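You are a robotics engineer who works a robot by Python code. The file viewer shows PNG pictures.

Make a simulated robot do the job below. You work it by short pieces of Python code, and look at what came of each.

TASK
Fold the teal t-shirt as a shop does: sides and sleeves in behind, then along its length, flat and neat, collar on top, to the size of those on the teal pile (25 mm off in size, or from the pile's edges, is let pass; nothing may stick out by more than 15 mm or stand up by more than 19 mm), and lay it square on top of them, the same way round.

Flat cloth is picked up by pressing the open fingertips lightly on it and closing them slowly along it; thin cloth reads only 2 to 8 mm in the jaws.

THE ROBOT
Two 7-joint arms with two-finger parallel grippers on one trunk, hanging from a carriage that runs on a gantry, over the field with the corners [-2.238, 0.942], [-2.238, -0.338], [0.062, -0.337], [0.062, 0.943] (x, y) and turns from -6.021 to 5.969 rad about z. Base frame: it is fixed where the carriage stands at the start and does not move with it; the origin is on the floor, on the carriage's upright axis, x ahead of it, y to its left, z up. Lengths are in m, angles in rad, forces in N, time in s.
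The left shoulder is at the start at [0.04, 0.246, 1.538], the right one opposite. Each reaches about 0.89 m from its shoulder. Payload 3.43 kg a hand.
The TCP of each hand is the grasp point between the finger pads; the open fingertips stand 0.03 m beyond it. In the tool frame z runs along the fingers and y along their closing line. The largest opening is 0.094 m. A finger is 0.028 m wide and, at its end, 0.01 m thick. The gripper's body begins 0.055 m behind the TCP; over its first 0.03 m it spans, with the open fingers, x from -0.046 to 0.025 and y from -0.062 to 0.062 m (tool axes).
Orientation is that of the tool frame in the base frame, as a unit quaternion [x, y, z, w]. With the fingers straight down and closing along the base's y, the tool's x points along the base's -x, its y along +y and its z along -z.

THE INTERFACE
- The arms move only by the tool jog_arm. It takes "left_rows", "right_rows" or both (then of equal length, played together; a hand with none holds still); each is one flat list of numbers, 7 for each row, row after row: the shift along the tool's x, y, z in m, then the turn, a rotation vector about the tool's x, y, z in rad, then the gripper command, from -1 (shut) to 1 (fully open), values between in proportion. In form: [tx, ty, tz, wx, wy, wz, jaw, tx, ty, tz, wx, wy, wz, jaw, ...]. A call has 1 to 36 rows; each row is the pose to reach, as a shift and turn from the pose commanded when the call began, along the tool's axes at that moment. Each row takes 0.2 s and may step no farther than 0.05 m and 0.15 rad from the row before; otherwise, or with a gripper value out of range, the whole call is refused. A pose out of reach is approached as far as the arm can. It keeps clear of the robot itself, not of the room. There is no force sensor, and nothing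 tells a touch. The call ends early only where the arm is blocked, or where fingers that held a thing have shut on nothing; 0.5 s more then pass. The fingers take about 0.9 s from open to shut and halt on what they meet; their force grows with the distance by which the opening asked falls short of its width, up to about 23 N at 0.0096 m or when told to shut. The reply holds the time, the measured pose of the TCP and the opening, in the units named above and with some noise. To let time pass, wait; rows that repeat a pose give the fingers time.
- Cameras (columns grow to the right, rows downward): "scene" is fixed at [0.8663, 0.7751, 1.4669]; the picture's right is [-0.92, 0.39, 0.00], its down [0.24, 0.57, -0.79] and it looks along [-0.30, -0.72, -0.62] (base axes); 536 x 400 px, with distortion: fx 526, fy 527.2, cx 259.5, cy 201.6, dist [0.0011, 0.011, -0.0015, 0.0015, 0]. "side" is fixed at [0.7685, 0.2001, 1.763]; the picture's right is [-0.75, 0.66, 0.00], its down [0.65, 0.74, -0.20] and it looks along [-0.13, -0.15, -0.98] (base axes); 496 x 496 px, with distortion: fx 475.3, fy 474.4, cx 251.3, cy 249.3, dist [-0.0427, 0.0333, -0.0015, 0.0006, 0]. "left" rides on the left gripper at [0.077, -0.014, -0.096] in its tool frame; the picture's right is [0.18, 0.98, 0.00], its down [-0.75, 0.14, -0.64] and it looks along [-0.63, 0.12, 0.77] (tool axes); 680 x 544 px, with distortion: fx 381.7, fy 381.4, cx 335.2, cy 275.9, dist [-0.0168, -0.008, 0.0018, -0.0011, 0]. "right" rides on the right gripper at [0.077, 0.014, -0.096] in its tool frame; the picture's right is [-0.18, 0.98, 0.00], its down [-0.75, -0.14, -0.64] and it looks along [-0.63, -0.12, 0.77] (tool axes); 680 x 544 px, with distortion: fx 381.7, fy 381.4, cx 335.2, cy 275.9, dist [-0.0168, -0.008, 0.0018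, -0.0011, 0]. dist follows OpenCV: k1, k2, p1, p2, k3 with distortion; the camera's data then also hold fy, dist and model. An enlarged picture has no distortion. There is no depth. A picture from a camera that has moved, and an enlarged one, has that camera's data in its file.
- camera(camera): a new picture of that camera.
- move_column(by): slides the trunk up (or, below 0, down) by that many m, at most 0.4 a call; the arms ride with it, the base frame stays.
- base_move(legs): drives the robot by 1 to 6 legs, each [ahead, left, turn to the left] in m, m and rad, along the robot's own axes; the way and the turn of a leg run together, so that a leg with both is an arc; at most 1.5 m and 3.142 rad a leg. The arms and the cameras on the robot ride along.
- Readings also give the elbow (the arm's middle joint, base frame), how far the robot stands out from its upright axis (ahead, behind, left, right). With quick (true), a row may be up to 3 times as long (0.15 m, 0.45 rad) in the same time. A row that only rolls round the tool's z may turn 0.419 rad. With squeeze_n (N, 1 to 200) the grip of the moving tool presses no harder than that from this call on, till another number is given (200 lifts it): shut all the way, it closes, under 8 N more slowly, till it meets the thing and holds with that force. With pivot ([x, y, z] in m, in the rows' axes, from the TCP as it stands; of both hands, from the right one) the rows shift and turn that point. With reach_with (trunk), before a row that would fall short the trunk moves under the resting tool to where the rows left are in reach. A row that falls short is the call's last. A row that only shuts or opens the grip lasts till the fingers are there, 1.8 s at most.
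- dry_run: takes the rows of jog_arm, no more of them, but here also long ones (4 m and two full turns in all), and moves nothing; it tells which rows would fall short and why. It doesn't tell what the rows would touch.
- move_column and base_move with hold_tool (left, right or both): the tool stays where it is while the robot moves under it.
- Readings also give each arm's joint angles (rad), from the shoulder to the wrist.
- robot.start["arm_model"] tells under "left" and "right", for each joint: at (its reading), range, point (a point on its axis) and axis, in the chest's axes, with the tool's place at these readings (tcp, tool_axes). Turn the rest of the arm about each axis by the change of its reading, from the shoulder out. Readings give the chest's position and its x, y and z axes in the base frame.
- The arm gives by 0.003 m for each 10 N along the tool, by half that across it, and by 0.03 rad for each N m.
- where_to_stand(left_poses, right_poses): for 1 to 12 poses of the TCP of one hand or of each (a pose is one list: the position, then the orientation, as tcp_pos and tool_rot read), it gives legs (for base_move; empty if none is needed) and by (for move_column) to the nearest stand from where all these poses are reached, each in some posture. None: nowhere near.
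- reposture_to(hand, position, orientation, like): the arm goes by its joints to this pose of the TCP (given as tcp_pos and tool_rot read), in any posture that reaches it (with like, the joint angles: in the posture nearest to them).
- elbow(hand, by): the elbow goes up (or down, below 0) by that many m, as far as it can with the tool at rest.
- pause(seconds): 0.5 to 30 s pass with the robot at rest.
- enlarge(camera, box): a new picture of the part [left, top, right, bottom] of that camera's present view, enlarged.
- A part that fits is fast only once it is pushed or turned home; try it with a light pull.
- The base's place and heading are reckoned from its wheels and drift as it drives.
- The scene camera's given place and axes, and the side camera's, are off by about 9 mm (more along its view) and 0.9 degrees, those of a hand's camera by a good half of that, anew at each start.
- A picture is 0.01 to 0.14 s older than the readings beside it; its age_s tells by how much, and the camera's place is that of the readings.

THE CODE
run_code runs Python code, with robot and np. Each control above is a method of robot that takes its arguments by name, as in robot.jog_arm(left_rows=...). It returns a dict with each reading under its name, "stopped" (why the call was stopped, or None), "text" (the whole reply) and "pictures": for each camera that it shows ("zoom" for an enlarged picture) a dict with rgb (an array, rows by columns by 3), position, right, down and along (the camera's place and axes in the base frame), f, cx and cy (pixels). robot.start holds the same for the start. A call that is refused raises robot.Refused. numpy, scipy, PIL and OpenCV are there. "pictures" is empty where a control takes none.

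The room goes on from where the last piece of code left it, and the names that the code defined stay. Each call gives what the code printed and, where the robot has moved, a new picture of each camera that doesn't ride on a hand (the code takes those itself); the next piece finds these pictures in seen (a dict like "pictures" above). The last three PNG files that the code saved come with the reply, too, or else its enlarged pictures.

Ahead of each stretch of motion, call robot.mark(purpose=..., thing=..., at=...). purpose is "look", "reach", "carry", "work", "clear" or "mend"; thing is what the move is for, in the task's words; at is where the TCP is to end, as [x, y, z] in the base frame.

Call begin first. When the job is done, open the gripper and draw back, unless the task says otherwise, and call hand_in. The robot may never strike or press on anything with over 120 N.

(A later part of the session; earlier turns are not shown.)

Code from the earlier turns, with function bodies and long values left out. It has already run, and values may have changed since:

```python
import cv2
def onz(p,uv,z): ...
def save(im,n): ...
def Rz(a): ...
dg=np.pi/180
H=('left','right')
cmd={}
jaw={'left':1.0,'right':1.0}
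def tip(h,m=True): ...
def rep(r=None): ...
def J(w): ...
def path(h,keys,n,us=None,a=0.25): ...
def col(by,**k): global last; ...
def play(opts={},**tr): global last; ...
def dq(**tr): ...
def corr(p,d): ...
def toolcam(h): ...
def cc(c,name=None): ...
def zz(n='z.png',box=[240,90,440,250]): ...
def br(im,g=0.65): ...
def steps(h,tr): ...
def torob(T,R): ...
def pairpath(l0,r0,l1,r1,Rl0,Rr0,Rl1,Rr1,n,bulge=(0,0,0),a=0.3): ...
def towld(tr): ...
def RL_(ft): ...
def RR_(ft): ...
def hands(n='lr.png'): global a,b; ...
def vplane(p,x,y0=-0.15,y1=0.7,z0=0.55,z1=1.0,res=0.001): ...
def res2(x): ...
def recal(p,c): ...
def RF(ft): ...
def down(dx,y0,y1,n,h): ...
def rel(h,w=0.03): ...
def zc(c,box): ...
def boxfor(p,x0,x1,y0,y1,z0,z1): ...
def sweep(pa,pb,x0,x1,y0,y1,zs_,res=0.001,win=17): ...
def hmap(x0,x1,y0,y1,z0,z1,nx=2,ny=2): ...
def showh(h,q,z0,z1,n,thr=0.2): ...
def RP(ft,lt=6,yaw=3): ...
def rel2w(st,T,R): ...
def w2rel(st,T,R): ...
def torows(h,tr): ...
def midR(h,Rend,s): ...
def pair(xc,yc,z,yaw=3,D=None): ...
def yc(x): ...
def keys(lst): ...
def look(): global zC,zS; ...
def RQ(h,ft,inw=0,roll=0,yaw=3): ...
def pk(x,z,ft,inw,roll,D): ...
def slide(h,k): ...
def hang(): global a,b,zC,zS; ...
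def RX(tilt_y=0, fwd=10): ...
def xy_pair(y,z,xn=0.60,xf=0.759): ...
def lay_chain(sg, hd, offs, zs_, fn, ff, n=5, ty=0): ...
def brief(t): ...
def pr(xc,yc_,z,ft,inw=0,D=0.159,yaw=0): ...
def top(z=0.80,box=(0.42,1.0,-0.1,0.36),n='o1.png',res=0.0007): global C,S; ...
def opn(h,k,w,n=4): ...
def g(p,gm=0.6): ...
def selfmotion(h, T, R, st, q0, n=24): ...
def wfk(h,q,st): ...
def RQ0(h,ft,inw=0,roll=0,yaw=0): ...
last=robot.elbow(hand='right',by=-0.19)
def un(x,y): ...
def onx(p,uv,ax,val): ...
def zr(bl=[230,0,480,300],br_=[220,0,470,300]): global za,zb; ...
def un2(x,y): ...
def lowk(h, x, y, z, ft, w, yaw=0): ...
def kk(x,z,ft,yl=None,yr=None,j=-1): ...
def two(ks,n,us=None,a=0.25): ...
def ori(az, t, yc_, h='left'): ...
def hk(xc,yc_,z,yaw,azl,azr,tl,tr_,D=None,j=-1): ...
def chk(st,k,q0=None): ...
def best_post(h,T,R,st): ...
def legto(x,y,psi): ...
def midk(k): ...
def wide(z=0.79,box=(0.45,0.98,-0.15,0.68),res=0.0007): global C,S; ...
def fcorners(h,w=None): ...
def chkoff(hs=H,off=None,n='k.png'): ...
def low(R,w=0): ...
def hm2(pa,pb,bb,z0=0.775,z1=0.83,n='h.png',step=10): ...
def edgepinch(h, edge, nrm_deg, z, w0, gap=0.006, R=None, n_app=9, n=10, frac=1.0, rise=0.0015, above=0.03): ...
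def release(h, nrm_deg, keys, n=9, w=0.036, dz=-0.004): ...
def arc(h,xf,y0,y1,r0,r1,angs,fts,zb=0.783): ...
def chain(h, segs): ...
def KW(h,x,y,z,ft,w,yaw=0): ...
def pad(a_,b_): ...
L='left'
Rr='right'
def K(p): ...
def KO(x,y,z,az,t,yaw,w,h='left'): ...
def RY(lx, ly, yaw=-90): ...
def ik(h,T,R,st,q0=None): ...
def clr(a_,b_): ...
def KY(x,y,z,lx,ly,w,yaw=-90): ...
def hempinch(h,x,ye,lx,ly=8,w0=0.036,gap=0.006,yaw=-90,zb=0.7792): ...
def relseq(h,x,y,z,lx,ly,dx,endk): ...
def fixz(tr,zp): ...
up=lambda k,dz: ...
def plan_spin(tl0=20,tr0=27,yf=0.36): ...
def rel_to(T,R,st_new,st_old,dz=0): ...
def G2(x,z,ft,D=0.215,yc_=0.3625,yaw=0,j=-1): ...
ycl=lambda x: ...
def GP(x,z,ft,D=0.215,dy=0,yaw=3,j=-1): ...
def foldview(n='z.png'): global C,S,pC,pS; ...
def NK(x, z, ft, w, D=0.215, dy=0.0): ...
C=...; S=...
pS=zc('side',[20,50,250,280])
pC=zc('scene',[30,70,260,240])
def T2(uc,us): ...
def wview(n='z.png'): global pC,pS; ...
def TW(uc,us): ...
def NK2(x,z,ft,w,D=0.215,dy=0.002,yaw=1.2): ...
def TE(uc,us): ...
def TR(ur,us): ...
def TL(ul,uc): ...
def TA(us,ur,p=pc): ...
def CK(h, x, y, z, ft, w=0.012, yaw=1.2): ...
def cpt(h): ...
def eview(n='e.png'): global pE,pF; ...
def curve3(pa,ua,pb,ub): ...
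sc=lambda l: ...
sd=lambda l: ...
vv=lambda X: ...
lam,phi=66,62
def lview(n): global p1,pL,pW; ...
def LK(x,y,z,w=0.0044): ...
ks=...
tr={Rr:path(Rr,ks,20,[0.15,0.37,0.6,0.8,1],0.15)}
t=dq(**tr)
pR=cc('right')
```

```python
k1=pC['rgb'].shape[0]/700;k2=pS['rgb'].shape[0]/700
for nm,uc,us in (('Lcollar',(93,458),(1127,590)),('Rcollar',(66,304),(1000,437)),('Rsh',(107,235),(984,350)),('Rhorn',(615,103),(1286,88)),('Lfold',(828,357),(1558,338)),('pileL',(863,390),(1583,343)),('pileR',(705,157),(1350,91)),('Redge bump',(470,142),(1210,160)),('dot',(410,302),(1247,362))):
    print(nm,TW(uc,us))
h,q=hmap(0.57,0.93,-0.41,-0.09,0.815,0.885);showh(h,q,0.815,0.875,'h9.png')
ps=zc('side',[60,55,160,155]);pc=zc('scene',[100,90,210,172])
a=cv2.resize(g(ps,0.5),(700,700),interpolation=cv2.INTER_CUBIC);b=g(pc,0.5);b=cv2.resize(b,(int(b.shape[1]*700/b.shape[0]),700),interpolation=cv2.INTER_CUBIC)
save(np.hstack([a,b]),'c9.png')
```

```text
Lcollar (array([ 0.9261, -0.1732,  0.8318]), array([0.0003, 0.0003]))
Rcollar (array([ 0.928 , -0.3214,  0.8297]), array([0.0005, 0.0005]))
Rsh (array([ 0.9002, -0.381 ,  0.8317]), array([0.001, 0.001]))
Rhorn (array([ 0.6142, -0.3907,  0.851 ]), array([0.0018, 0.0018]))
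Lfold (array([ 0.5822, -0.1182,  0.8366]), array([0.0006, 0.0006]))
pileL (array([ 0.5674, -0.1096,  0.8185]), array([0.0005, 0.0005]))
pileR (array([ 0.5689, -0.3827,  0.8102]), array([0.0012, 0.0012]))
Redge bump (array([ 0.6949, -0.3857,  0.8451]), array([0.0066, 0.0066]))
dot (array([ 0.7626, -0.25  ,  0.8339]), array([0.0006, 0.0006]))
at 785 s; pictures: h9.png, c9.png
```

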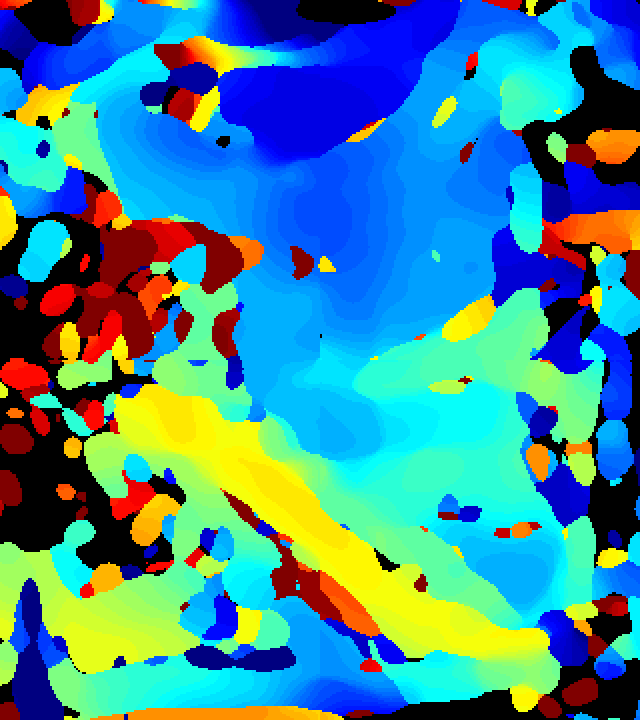

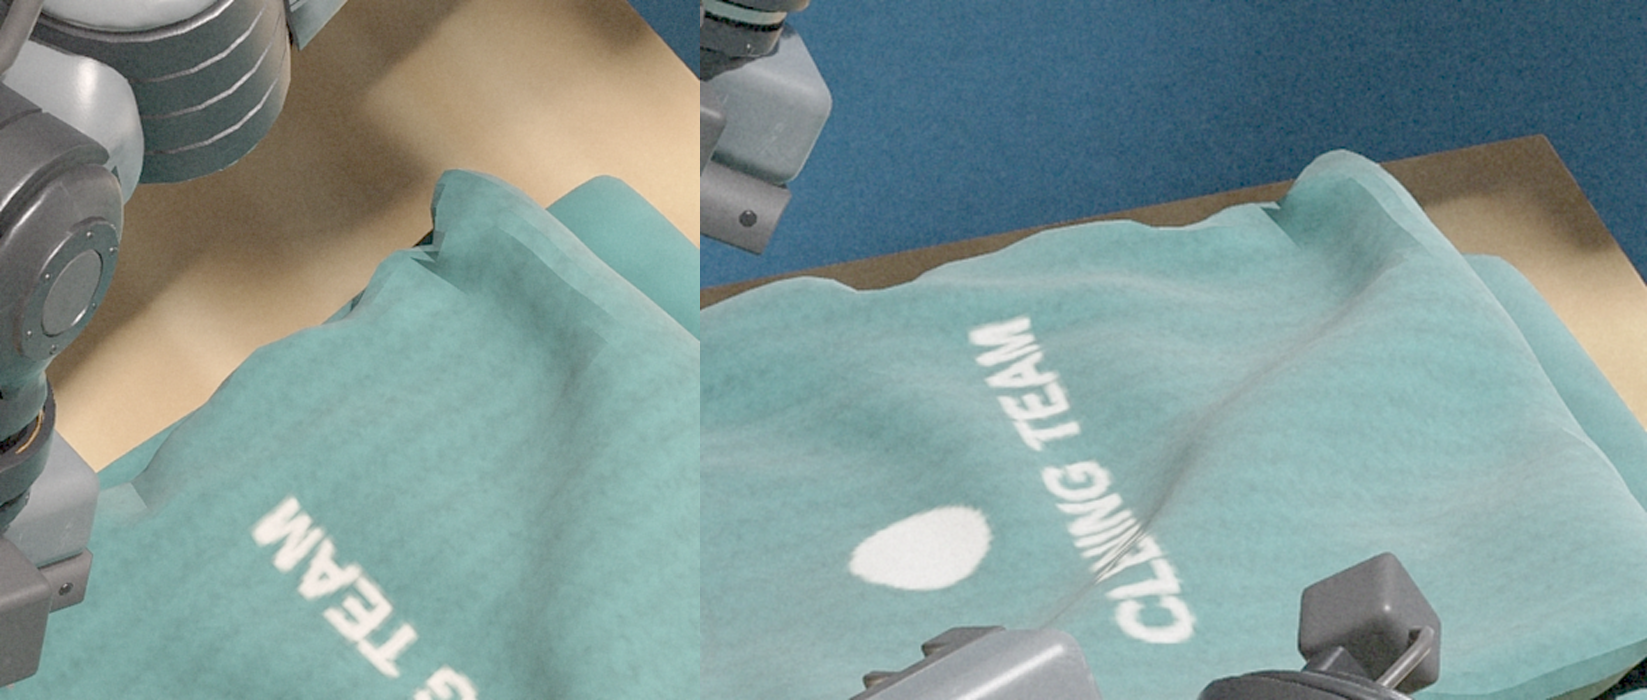

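```python
tr={Rr:path(Rr,[CK(Rr,0.876,-0.359,0.830,36,0.006,3)],7),L:path(L,[LK(0.827,-0.120,0.841)],7)}
t=dq(**tr);print(brief(t))
if 'every row' in t:
    robot.mark(purpose='mend',thing='top half of the folded teal t-shirt, drawn flat',at=[0.868,-0.359,0.862])
    play(**tr);rep()
wview('z10.png');pR=cc('right');save(g(pR,0.5),'r10.png')
```

```text
every row is in reach
t 786.7 stopped None base [0.0584, -0.1886, -0.019] chest [0.0563, -0.1883, 1.16] out [0.84, 0.09, 0.36, 0.31]
  left tip [ 0.8279 -0.1213  0.8423] err [ 0.5 -0.5 -0.7] rot err [-0.001  0.    -0.002] w 0.0043 q [1.045, -0.019, 0.73, 0.318, -0.929, -0.892, 0.895] el [0.406, 0.066, 1.01]
  right tip [ 0.8867 -0.3585  0.8373] err [ 0.2  0.1 -0.3] rot err [-0.002 -0.    -0.005] w 0.0061 q [1.047, -0.038, -0.209, 0.62, -0.168, -1.025, -1.272] el [0.4, -0.421, 1.017]
at 787 s; pictures: scene, side, z10.png, r10.png
```

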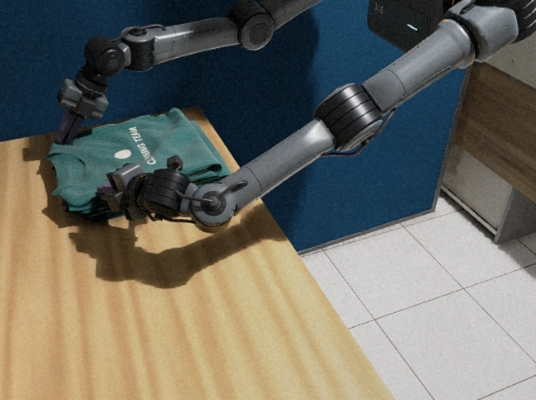

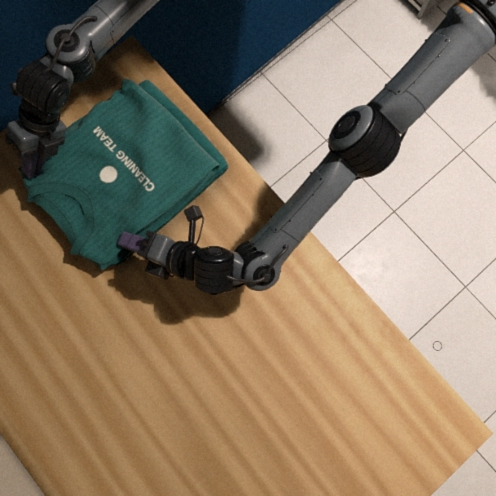

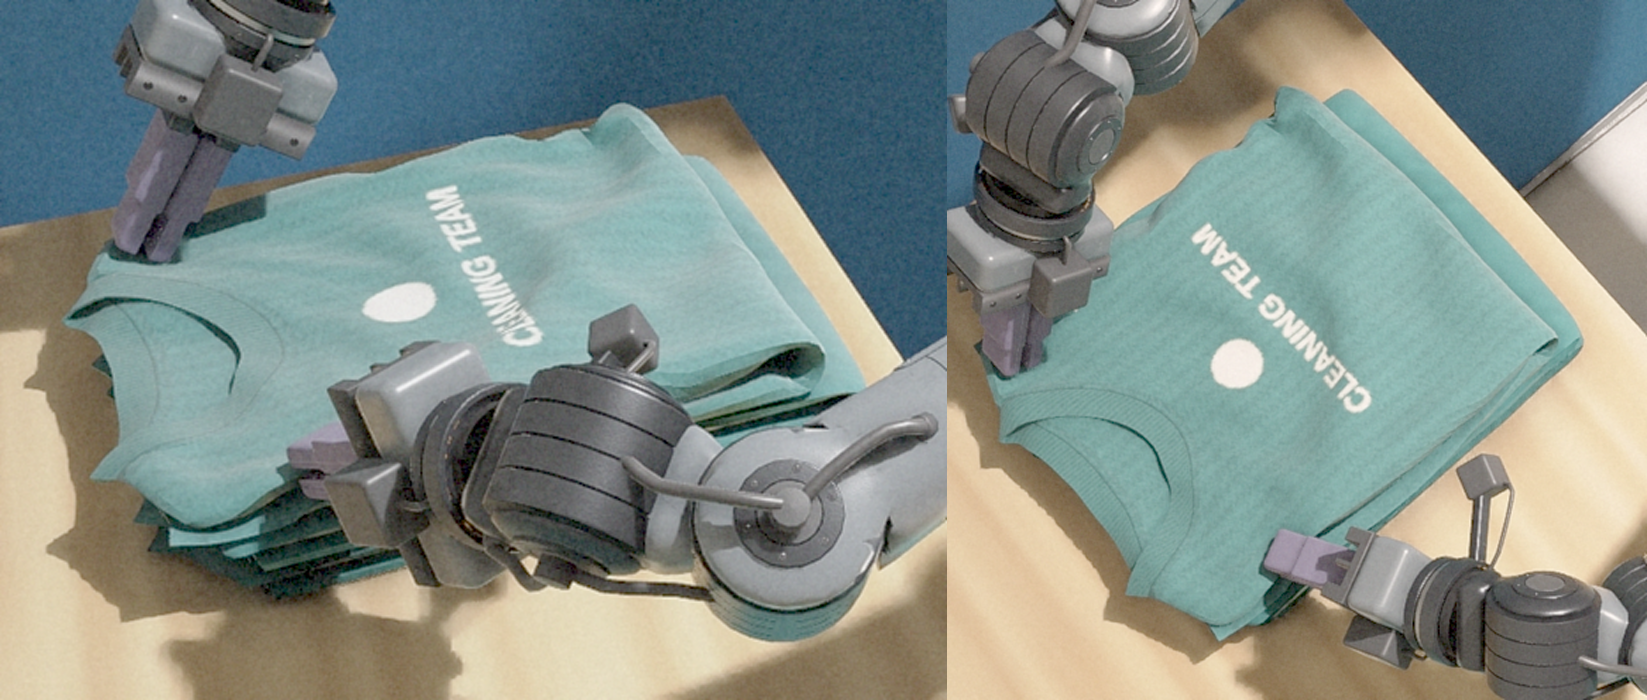

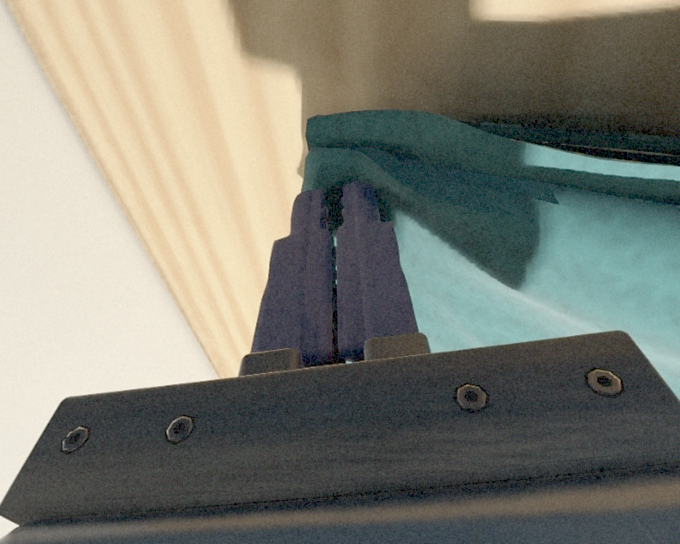

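```python
k=LK(0.827,-0.120,0.841)
rowsL=chain(L,[[(k[0],k[1],J(0.016))],([lowk(L,0.826,-0.117,0.839,lam,0.024,-phi),lowk(L,0.817,-0.095,0.839,lam,0.024,-phi),lowk(L,0.79,-0.05,0.865,lam-4,0.02,-phi+4),lowk(L,0.72,-0.02,0.91,lam-14,0.012,-phi+18)],15,[0.2,0.45,0.7,1])])
cR=cmd[Rr];r0=(tip(Rr,False),cR[1],jaw[Rr])
rowsR=chain(Rr,[[r0],([CK(Rr,0.874,-0.359,0.865,36,0.006,3),CK(Rr,0.79,-0.385,0.905,35,0.006,3),CK(Rr,0.69,-0.385,0.905,35,0.006,3)],15,[0.3,0.65,1])])
t1=dq(left=rowsL[:1]);tr={L:rowsL[1:],Rr:rowsR[1:]}
t=dq(**tr);print(brief(t),[steps(h,tr[h]) for h in H])
if 'every row' in t:
    robot.mark(purpose='clear',thing='top half of the folded teal t-shirt',at=[0.708,-0.007,0.933])
    play(left=rowsL[:1]);play(**tr);rep()
wview('z11.png');pR=cc('right');pL=cc('left');save(np.hstack([g(pL,0.5),g(pR,0.5)]),'r11.png')
```

```text
left hand : row 13, 14, 15 (row 13: joint 2, 5 at its end ; short by 0.013 m and 0.03 [(np.float64(0.0247), 0.085), (np.float64(0.0293), 0.004)]
at 787 s; pictures: scene, side, z11.png, r11.png
```

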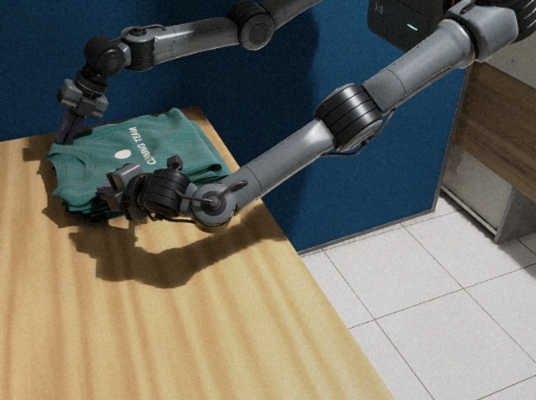

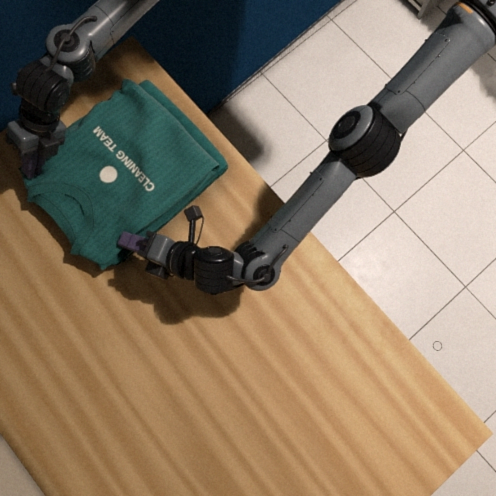

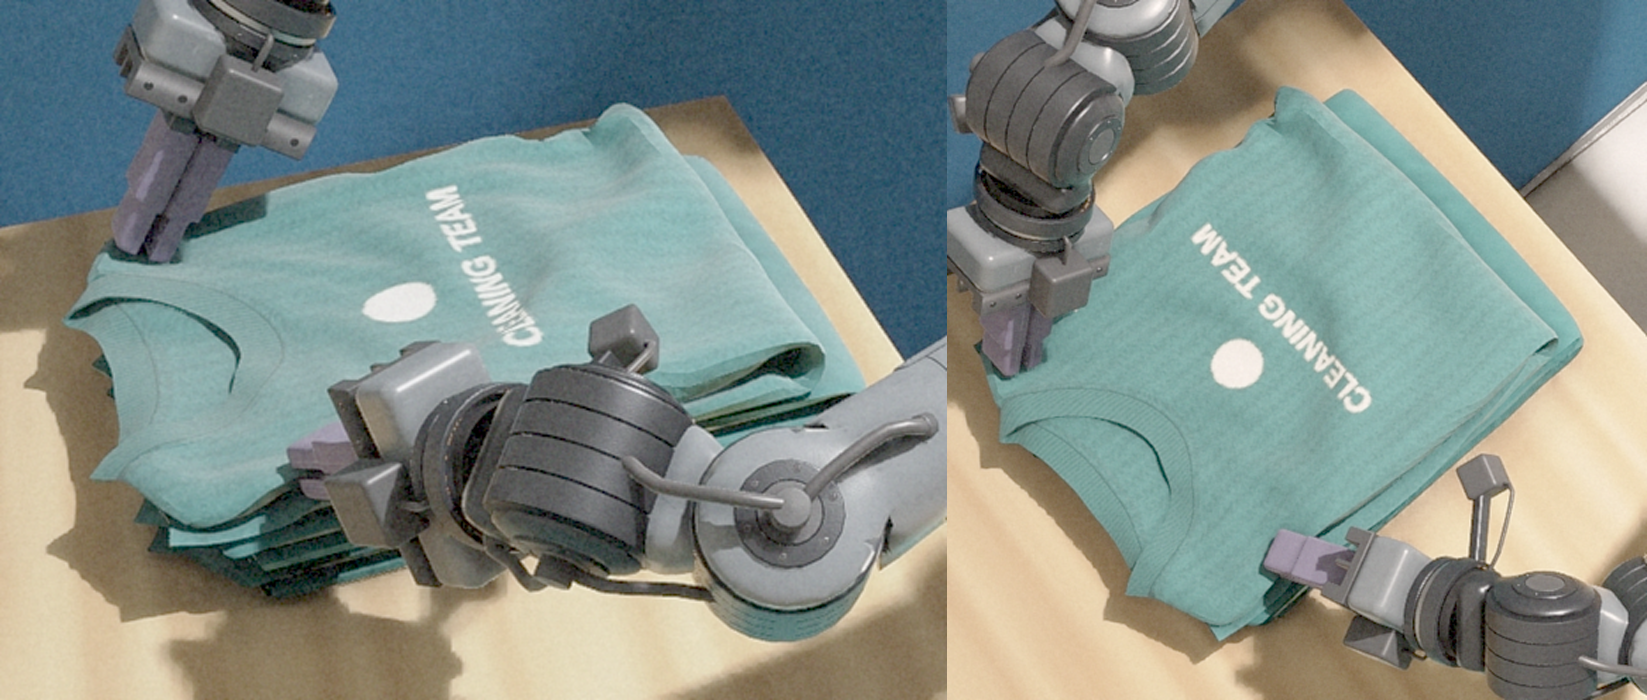

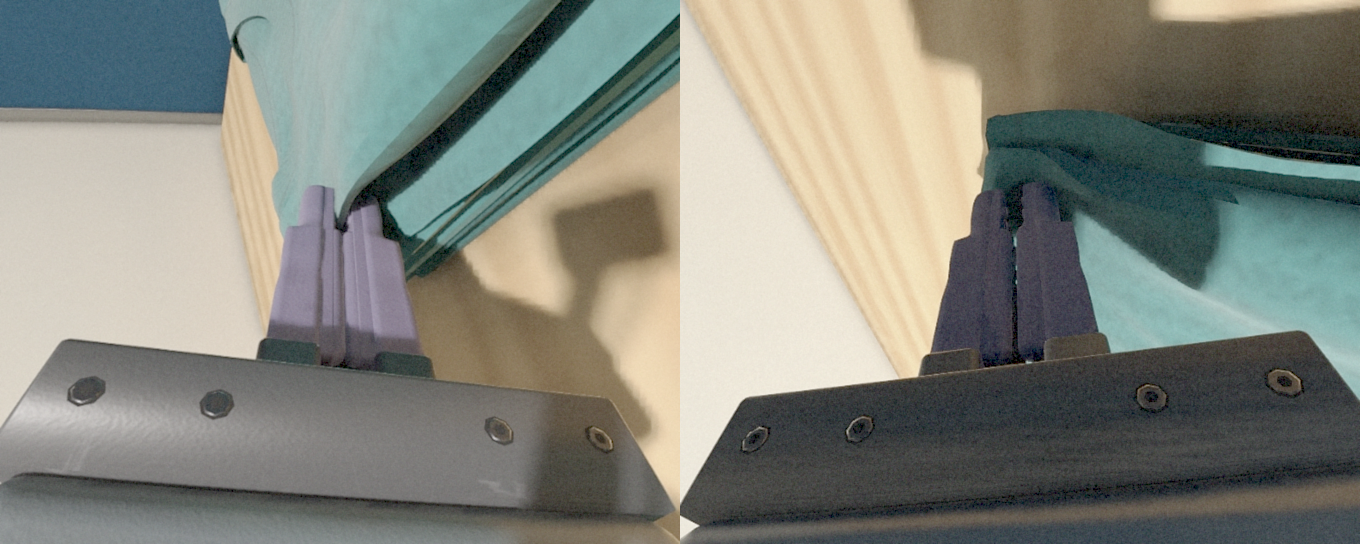

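```python
for end in ((0.74,-0.02,0.915,42,-15),(0.76,-0.02,0.92,42,-10),(0.78,-0.02,0.92,40,-10)):
    rowsL=chain(L,[[(k[0],k[1],J(0.016))],([lowk(L,0.826,-0.117,0.839,lam,0.024,-phi),lowk(L,0.817,-0.095,0.839,lam,0.024,-phi),lowk(L,0.80,-0.055,0.868,lam-8,0.02,-phi+18),lowk(L,end[0],end[1],end[2],end[3],0.012,end[4])],15,[0.18,0.4,0.66,1])])
    tr={L:rowsL[1:],Rr:rowsR[1:]}
    t=dq(**tr);print(end,brief(t),[steps(h,tr[h]) for h in H])
    if 'every row' in t and steps(L,tr[L])[1]<0.15: break
if 'every row' in t:
    robot.mark(purpose='clear',thing='top half of the folded teal t-shirt',at=[end[0]-0.015,end[1]+0.004,end[2]+0.026])
    play(left=rowsL[:1]);play(**tr);rep()
wview('z12.png');pR=cc('right');pL=cc('left');save(np.hstack([g(pL,0.5),g(pR,0.5)]),'r12.png')
```

```text
(0.74, -0.02, 0.915, 42, -15) every row is in reach [(np.float64(0.0205), 0.144), (np.float64(0.0293), 0.004)]
t 791.3 stopped None base [0.0584, -0.1886, -0.019] chest [0.0565, -0.1883, 1.16] out [0.7, 0.09, 0.31, 0.31]
  left tip [ 0.7449 -0.0216  0.9188] err [ 0.7 -0.3 -0.2] rot err [ 0.     0.001 -0.007] w 0.013 q [0.567, -0.162, 0.18, 1.667, -0.604, -1.513, 1.785] el [0.306, 0.004, 0.894]
  right tip [ 0.7012 -0.3841  0.9113] err [ 0.5  0.4 -1.1] rot err [-0.    -0.001 -0.005] w 0.0061 q [0.517, -0.082, 0.007, 1.766, -0.421, -1.679, -1.222] el [0.286, -0.411, 0.882]
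at 791 s; pictures: scene, side, z12.png, r12.png
```

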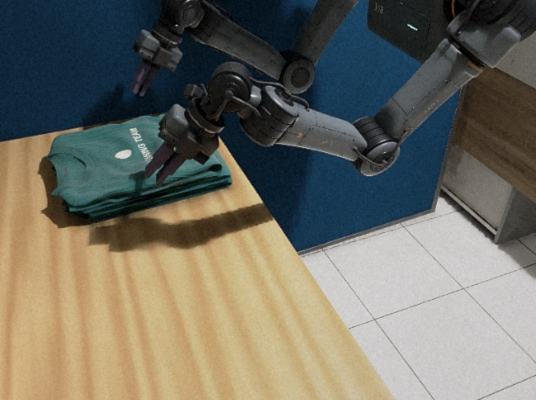

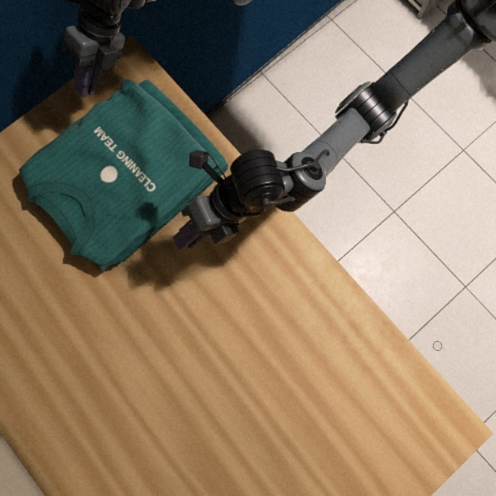

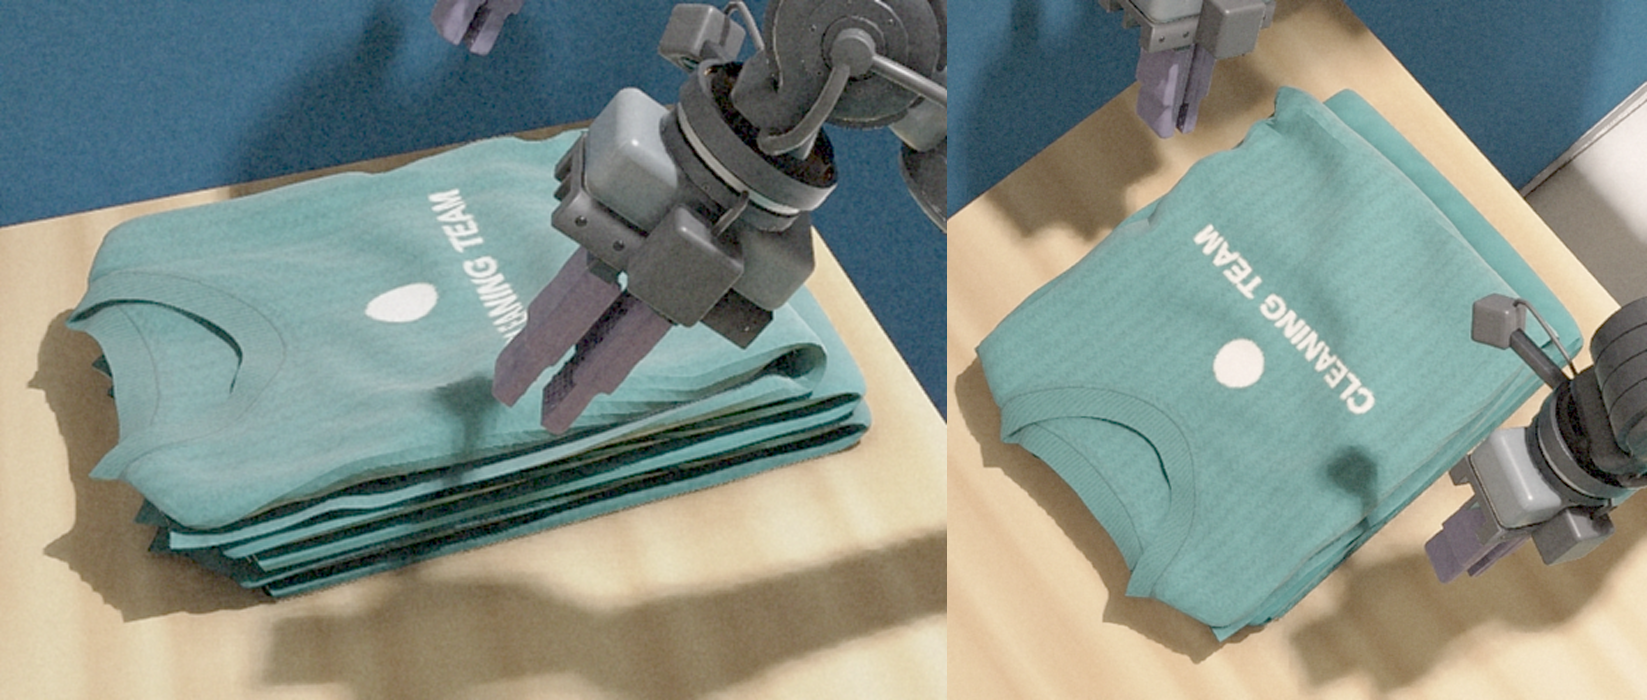

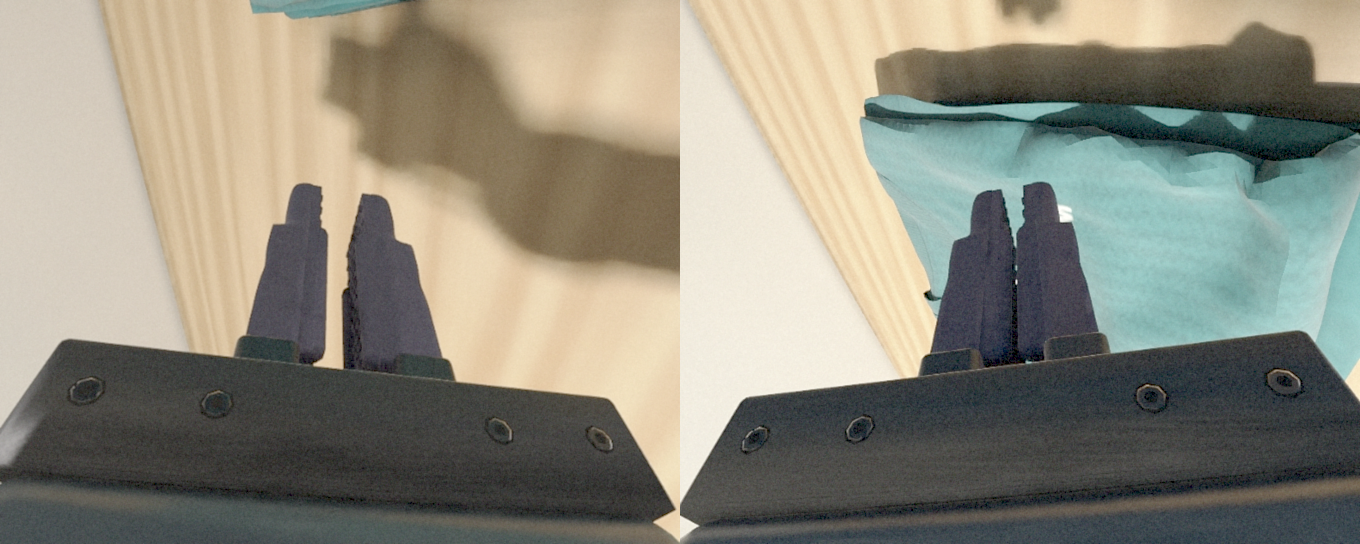

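```python
pW=zc('side',[10,60,240,290]);save(cv2.resize(g(pW,0.55),(1000,1000),interpolation=cv2.INTER_CUBIC),'w12.png')
pr=zc('right',[400,20,680,244]);b=g(pr,0.45);ps=zc('side',[70,65,160,155]);a=cv2.resize(g(ps,0.5),(750,750),interpolation=cv2.INTER_CUBIC)
save(np.hstack([a,cv2.resize(b,(int(b.shape[1]*750/b.shape[0]),750),interpolation=cv2.INTER_CUBIC)]),'c12.png')
pr2=zc('right',[340,80,680,352]);bb=(0.56,0.74,-0.40,-0.27)
h,q=hm2(ps,pr2,bb,0.805,0.875)
```

```text
y: -275 -285 -295 -305 -315 -325 -335 -345 -355 -365 -375 -385 -395
0.737   84   82   81   66   66   95   54   55   71   71   57   56   56
0.731   83   82   81   66   66   51   54   55  nan   69   57   56   55
0.725   83   82   82  nan  nan  nan  nan  nan  nan   26   88   31   54
0.719   45  nan  nan  nan  nan  nan  nan  nan   66   67   88   31   78
0.713   46  nan  nan  nan  nan  nan  nan   57   66   67   88   32   44
0.707  nan   39   39   39  nan  nan   47   47   67   67   88   47   46
0.701   84   40   39   27   27   48   48   47   68   67   87   48   47
0.695   84   49   39   27   27   66   66   67   68   68   87   48   47
0.689   84   60   39   27   66   65   66   67   67   67   78   34   76
0.683   68   67   67   37   37   65   65   66   56   66   78   34   78
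0.677   44   67   66   37   45   64   64   64   64   65   78   35   78
0.671   95   66   66   65   62   62   63   63   45   64  nan   34   78
0.665   32   32   66   79   61   61   61   62   71   56   87   76   77
0.659   32   32   67   79   61   60   60   60   70   68   87   75   77
0.653   32   32   67   79   61   60   60   60   69   68   36   75   76
0.647   54   32   68  nan   61   60   59   59   59   68   53   75   76
0.641   54   52   52  nan   62   60   59   59   59   60   53   75   76
0.635   43   52   52  nan   63   62   60   60   60   60   61   56   76
0.629  nan  nan  nan  nan   63   70   79   61   75   75   26   60   76
0.623   50   51  nan  nan   56   72   80   81   77   76   26   26   75
0.617   50   51  nan  nan   56   74   81   82   78   77   27   41   42
0.611   50   52   54  nan   57   57   76   82   82   78   27   41   41
0.605   62   53   54   55   57   57   75   76   82   51   51   41   41
0.599   64   54   55   55  nan  nan   75   36   41   51   51  nan   40
0.593  nan   67   69   71  nan  nan   35   36   40   49   51  nan  nan
0.587  nan  nan   70   72   74  nan   34   35   38   46   51  nan  nan
0.581  nan  nan   72   73   75  nan  nan   35   37  nan  nan  nan  nan
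0.575  nan  nan  nan   74   75  nan  nan  nan  nan  nan  nan  nan  nan
0.569  nan  nan  nan  nan  nan  nan  nan  nan  nan  nan  nan  nan  nan
0.563  nan  nan  nan  nan  nan  nan  nan  nan  nan  nan  nan  nan  nan
at 791 s; pictures: w12.png, c12.png
```

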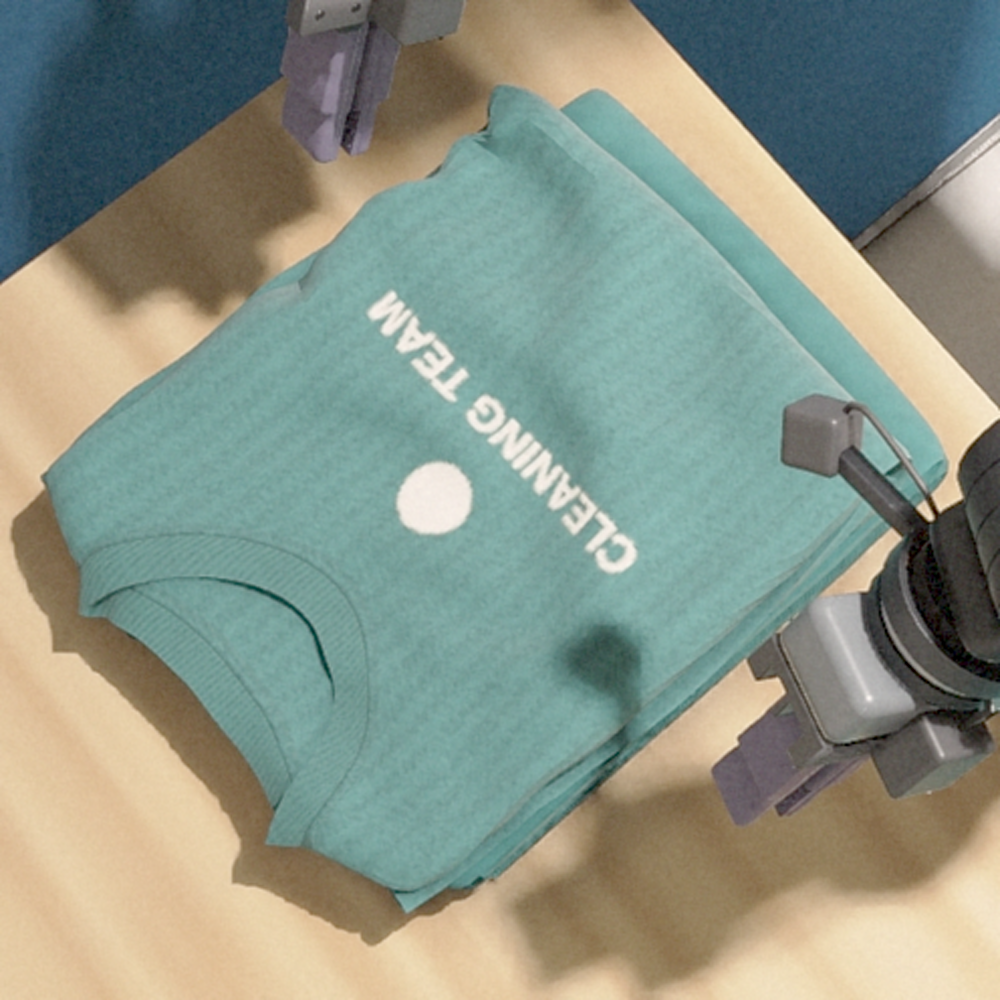

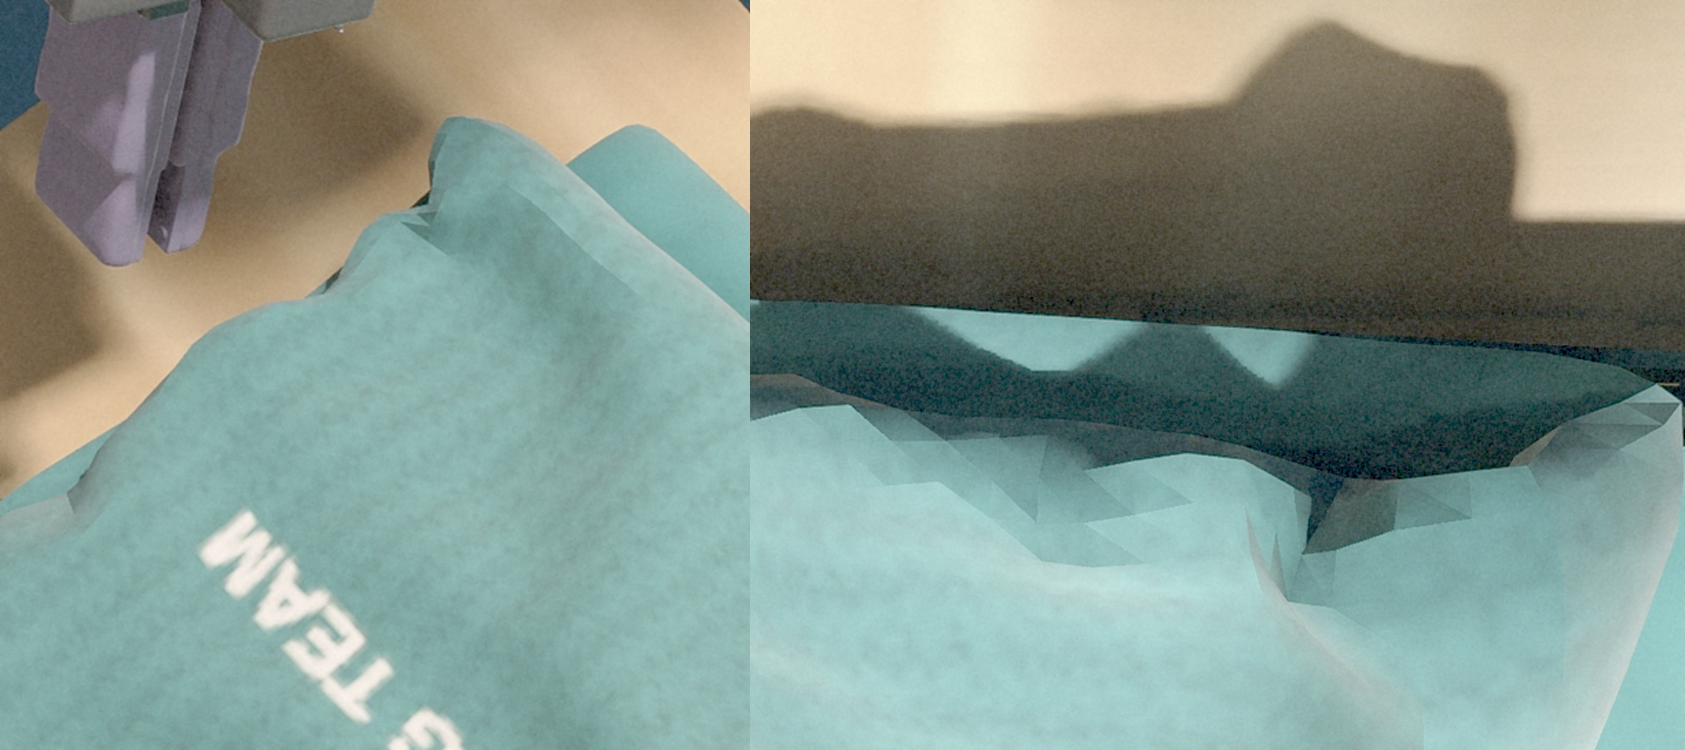

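```python
tr={L:path(L,[lowk(L,0.66,-0.09,0.925,35,0.03,-4),lowk(L,0.577,-0.155,0.885,27,0.036,3)],13),
    Rr:path(Rr,[lowk(Rr,0.635,-0.362,0.905,30,0.03,3),lowk(Rr,0.593,-0.348,0.885,27,0.040,3)],13)}
t=dq(**tr);print(brief(t),[steps(h,tr[h]) for h in H])
if 'every row' in t:
    robot.mark(purpose='reach',thing='fold of the folded teal t-shirt',at=[0.58,-0.155,0.92])
    play(**tr);rep()
pR=cc('right');pL=cc('left');save(np.hstack([g(pL,0.5),g(pR,0.5)]),'r13.png');foldview('f13.png')
```

```text
every row is in reach [(np.float64(0.021), 0.046), (np.float64(0.0098), 0.015)]
t 794.3 stopped None base [0.0584, -0.1886, -0.019] chest [0.0563, -0.1883, 1.1598] out [0.58, 0.09, 0.31, 0.31]
  left tip [ 0.5928 -0.1538  0.8921] err [-0.4  0.4 -1.1] rot err [ 0.004 -0.006 -0.008] w 0.0356 q [0.428, -0.098, -0.436, 1.913, -0.384, -1.948, 2.419] el [0.265, 0.008, 0.866]
  right tip [ 0.611  -0.3468  0.893 ] err [ 0.1  0.3 -1.1] rot err [ 0.002 -0.004 -0.005] w 0.0392 q [0.36, -0.136, -0.091, 1.986, -0.36, -1.902, -1.211] el [0.24, -0.389, 0.857]
at 794 s; pictures: scene, side, r13.png, f13.png
```

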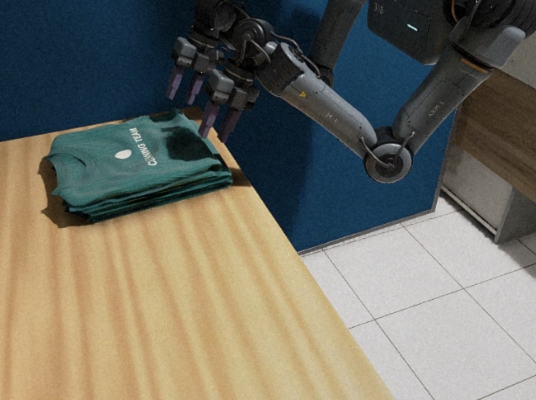

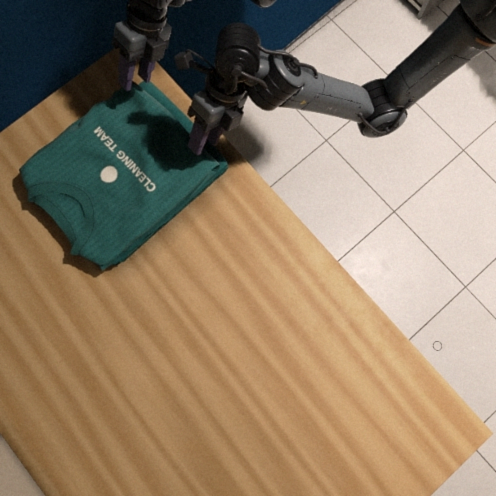

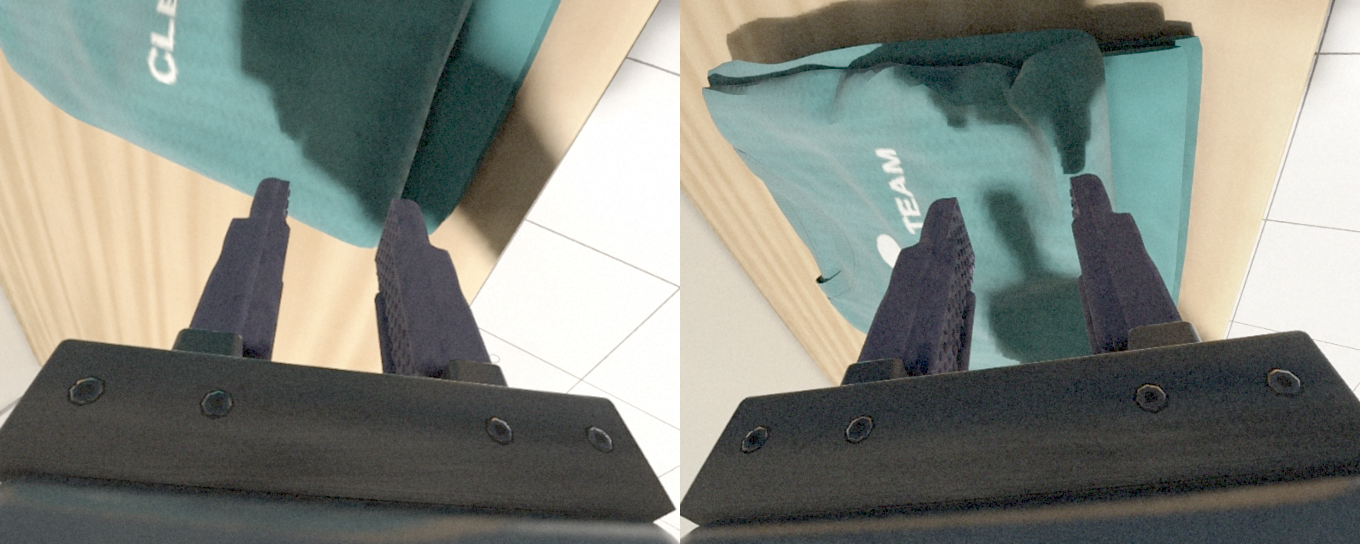

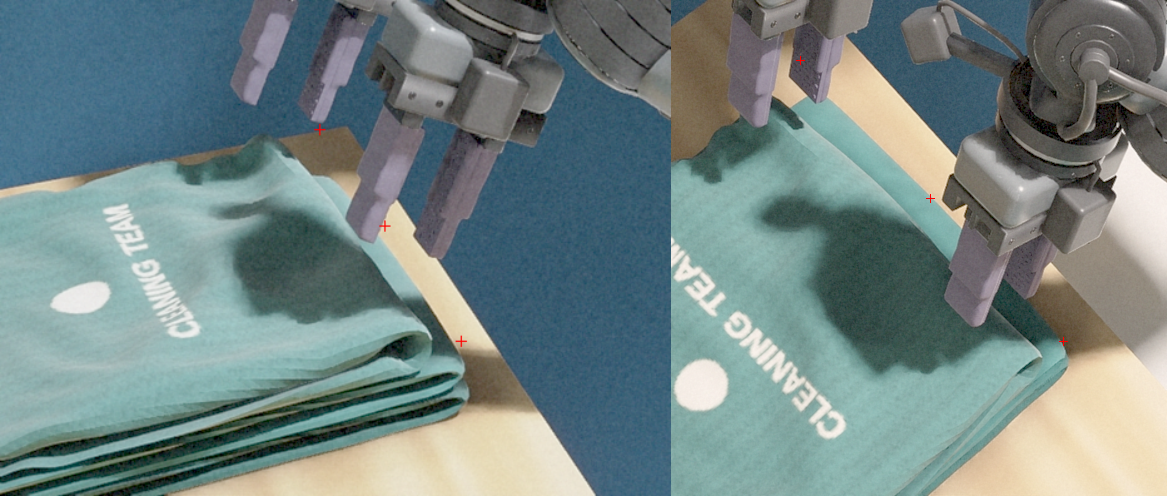

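```python
print('R fold',onz(pR,np.array([(1103,80),(1110,130),(1112,190)])-[680,0],0.842).round(4))
print('R pile top',onz(pR,np.array([(1186,60),(1186,160),(1180,280)])-[680,0],0.81).round(4))
print('R pile low',onz(pR,np.array([(1200,50),(1196,150)])-[680,0],0.79).round(4))
print('L fold',onz(pL,np.array([(468,0),(434,100),(403,195)]),0.833).round(4))
print('L pile',onz(pL,np.array([(560,0),(505,115),(445,222)]),0.808).round(4))
for nm,uc,us in (('L nose',(432,343),(1042,358)),('L crest',(405,332),(1025,365)),('pile L',(463,368),(1066,358))): print(nm,T2(uc,us))
pc=zc('scene',[195,135,250,195]);save(cv2.resize(g(pc,0.5),None,fx=1.6,fy=1.6,interpolation=cv2.INTER_CUBIC),'c13.png')
bb=(0.555,0.68,-0.28,-0.11)
pa=zc('side',boxfor(S,*bb,0.81,0.86));pb=zc('scene',boxfor(C,*bb,0.81,0.86));h,q=hm2(pa,pb,bb,0.805,0.865)
```

```text
R fold [[ 0.5945 -0.3808  0.842 ]
 [ 0.5914 -0.3614  0.842 ]
 [ 0.59   -0.3337  0.842 ]]
R pile top [[ 0.569  -0.3794  0.81  ]
 [ 0.5632 -0.3357  0.81  ]
 [ 0.556  -0.2597  0.81  ]]
R pile low [[ 0.5659 -0.3787  0.79  ]
 [ 0.5608 -0.3321  0.79  ]]
L fold [[ 0.5857 -0.2274  0.833 ]
 [ 0.5847 -0.1912  0.833 ]
 [ 0.5828 -0.1454  0.833 ]]
L pile [[ 0.5563 -0.2358  0.808 ]
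 [ 0.5559 -0.1904  0.808 ]
 [ 0.5593 -0.1287  0.808 ]]
L nose (array([ 0.582 , -0.1183,  0.8361]), array([0.0002, 0.0002]))
L crest (array([ 0.5973, -0.1179,  0.8482]), array([0.001, 0.001]))
pile L (array([ 0.5648, -0.1143,  0.8158]), array([0.0008, 0.0008]))
   y: -115 -125 -135 -145 -155 -165 -175 -185 -195 -205 -215 -225 -235 -245 -255 -265 -275
0.677   35   76   58   28   63   63   65   65   66   67   69   69   69   70   70   70   69
0.671   35   76   30   29   63   63   64   64   66   65   67   67   68   70   53   70   69
0.665   35   35   30   29   63   64   64   64   66   64   63   64   65   70   70   70   70
0.659   35   34   32   31   64   64   64   64   72   73   62   75   64   64   70   70   70
0.653   68   34   32   31   64   64   63   63   51   51  nan   52   51   64   70   70   70
0.647   68   34   32   31   64   64   63   63  nan  nan   51   52   52   77   67   70   70
0.641   69   33   58   31   65   64   63  nan  nan   52   51   65   55   76   64   69   70
0.635   69   33   58   68   66   65   64  nan  nan   52   51   65   54   54   55   67   70
0.629   70   71   70   69   67   66   65  nan  nan  nan  nan   65   54   54   55   65   65
0.623   70   71   71   70   69   68  nan  nan  nan  nan  nan  nan   54   54   55   65   65
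0.617   40   31   71   70   70   69  nan  nan  nan  nan   44  nan  nan  nan  nan   63   65
0.611   40   30   72   71   70   70  nan  nan  nan  nan   63  nan  nan  nan  nan   58   63
0.605   41   30   72   71   71  nan  nan  nan  nan  nan  nan  nan  nan  nan   53   57   60
0.599   41   65   72   72   71  nan  nan  nan   71   66   28   84   54   54   53   54   59
0.593   66   66   71   71   71  nan   26  nan   70   67   57   55   53   53   52   53   55
0.587   37   66   70   71   71   26   26   26   69   65   58   54   53   52   51   51   53
0.581   38   64   62   60  nan  nan   26   26  nan   61   56   53   52   51   50   51   51
0.575   38   36   37   37  nan  nan  nan  nan  nan  nan   55   52   50   50   85   67   49
0.569   37   35   36   36   36   37   40  nan  nan   76  nan  nan  nan  nan   85   83   31
0.563   36   34   35   36   35   36   37   35   79   74   72  nan  nan   32   32   31   31
0.557   35   33   34   35   34   35   36   28   79   74   71  nan  nan   32   31   31   30
at 794 s; pictures: c13.png
```

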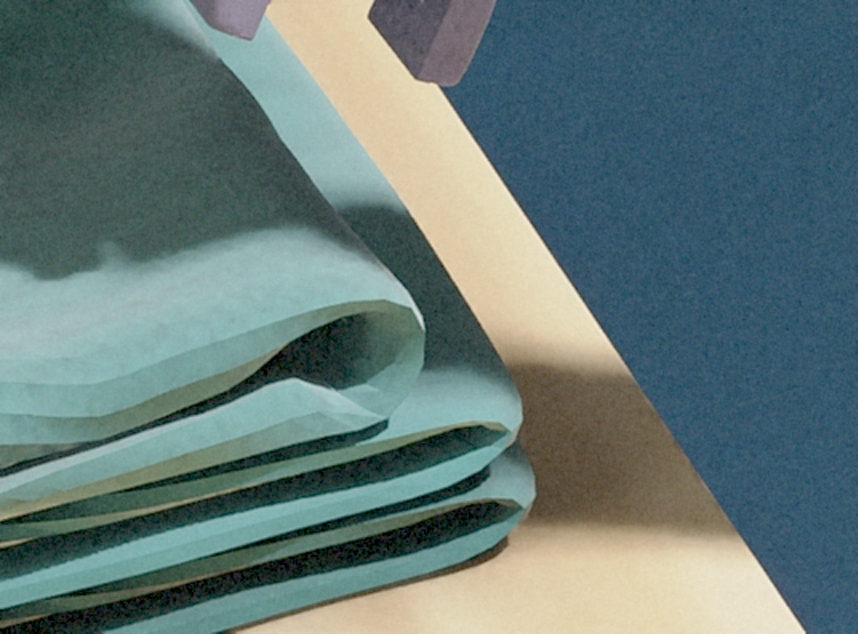

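```python
def FK(h,x,y,z,ft,w,yaw=2,shut=False):
    R=RQ0(h,ft,0,0,yaw);up=Rz(yaw*dg)@np.array([np.cos(ft*dg),0,np.sin(ft*dg)])
    return (np.array([x,y,z])-up*w/2,R,-1 if shut else J(w))
robot.mark(purpose='reach',thing='fold of the folded teal t-shirt',at=[0.579,-0.155,0.855])
col(0.13,hold_tool='both');rep()
tr={L:path(L,[FK(L,0.603,-0.155,0.862,15,0.035),FK(L,0.603,-0.155,0.831,15,0.035)],10,[0.55,1]),
    Rr:path(Rr,[FK(Rr,0.621,-0.350,0.870,13,0.046),FK(Rr,0.620,-0.350,0.831,12,0.046)],10,[0.5,1])}
t=dq(**tr);print(brief(t),[steps(h,tr[h]) for h in H])
if 'every row' in t and not last['stopped']:
    play(**tr);rep()
def pview(n):
    global pL,pR
    pR=zc('right',[220,40,520,280]);pL=zc('left',[220,40,520,280]);save(np.hstack([g(pL,0.45),g(pR,0.45)]),n)
pview('r14.png');foldview('f14.png')
```

```text
col None
t 796.9 stopped None base [0.0584, -0.1886, -0.019] chest [0.0564, -0.1884, 1.2896] out [0.59, 0.09, 0.33, 0.31]
  left tip [ 0.593  -0.1538  0.8913] err [0. 0. 0.] rot err [0. 0. 0.] w 0.0356 q [0.344, 0.096, -0.583, 1.761, -0.431, -1.618, 2.644] el [0.24, 0.07, 0.979]
  right tip [ 0.6115 -0.347   0.8921] err [0. 0. 0.] rot err [0. 0. 0.] w 0.0392 q [0.197, 0.031, -0.185, 1.834, -0.403, -1.55, -1.038] el [0.188, -0.442, 0.963]
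every row is in reach [(np.float64(0.0087), 0.05), (np.float64(0.0101), 0.063)]
t 799.3 stopped None base [0.0584, -0.1886, -0.019] chest [0.0565, -0.1883, 1.2896] out [0.58, 0.09, 0.31, 0.31]
  left tip [ 0.5864 -0.1559  0.8277] err [ 0.4 -0.2  1.3] rot err [-0.002  0.001 -0.001] w 0.036 q [0.314, -0.038, -0.438, 1.548, -0.424, -1.623, 2.487] el [0.232, 0.029, 0.977]
  right tip [ 0.5975 -0.3505  0.8267] err [-0.1  0.2  0.4] rot err [ 0.    -0.002  0.005] w 0.0472 q [0.253, -0.051, -0.108, 1.604, -0.412, -1.656, -1.108] el [0.207, -0.417, 0.97]
at 799 s; pictures: scene, side, r14.png, f14.png
```

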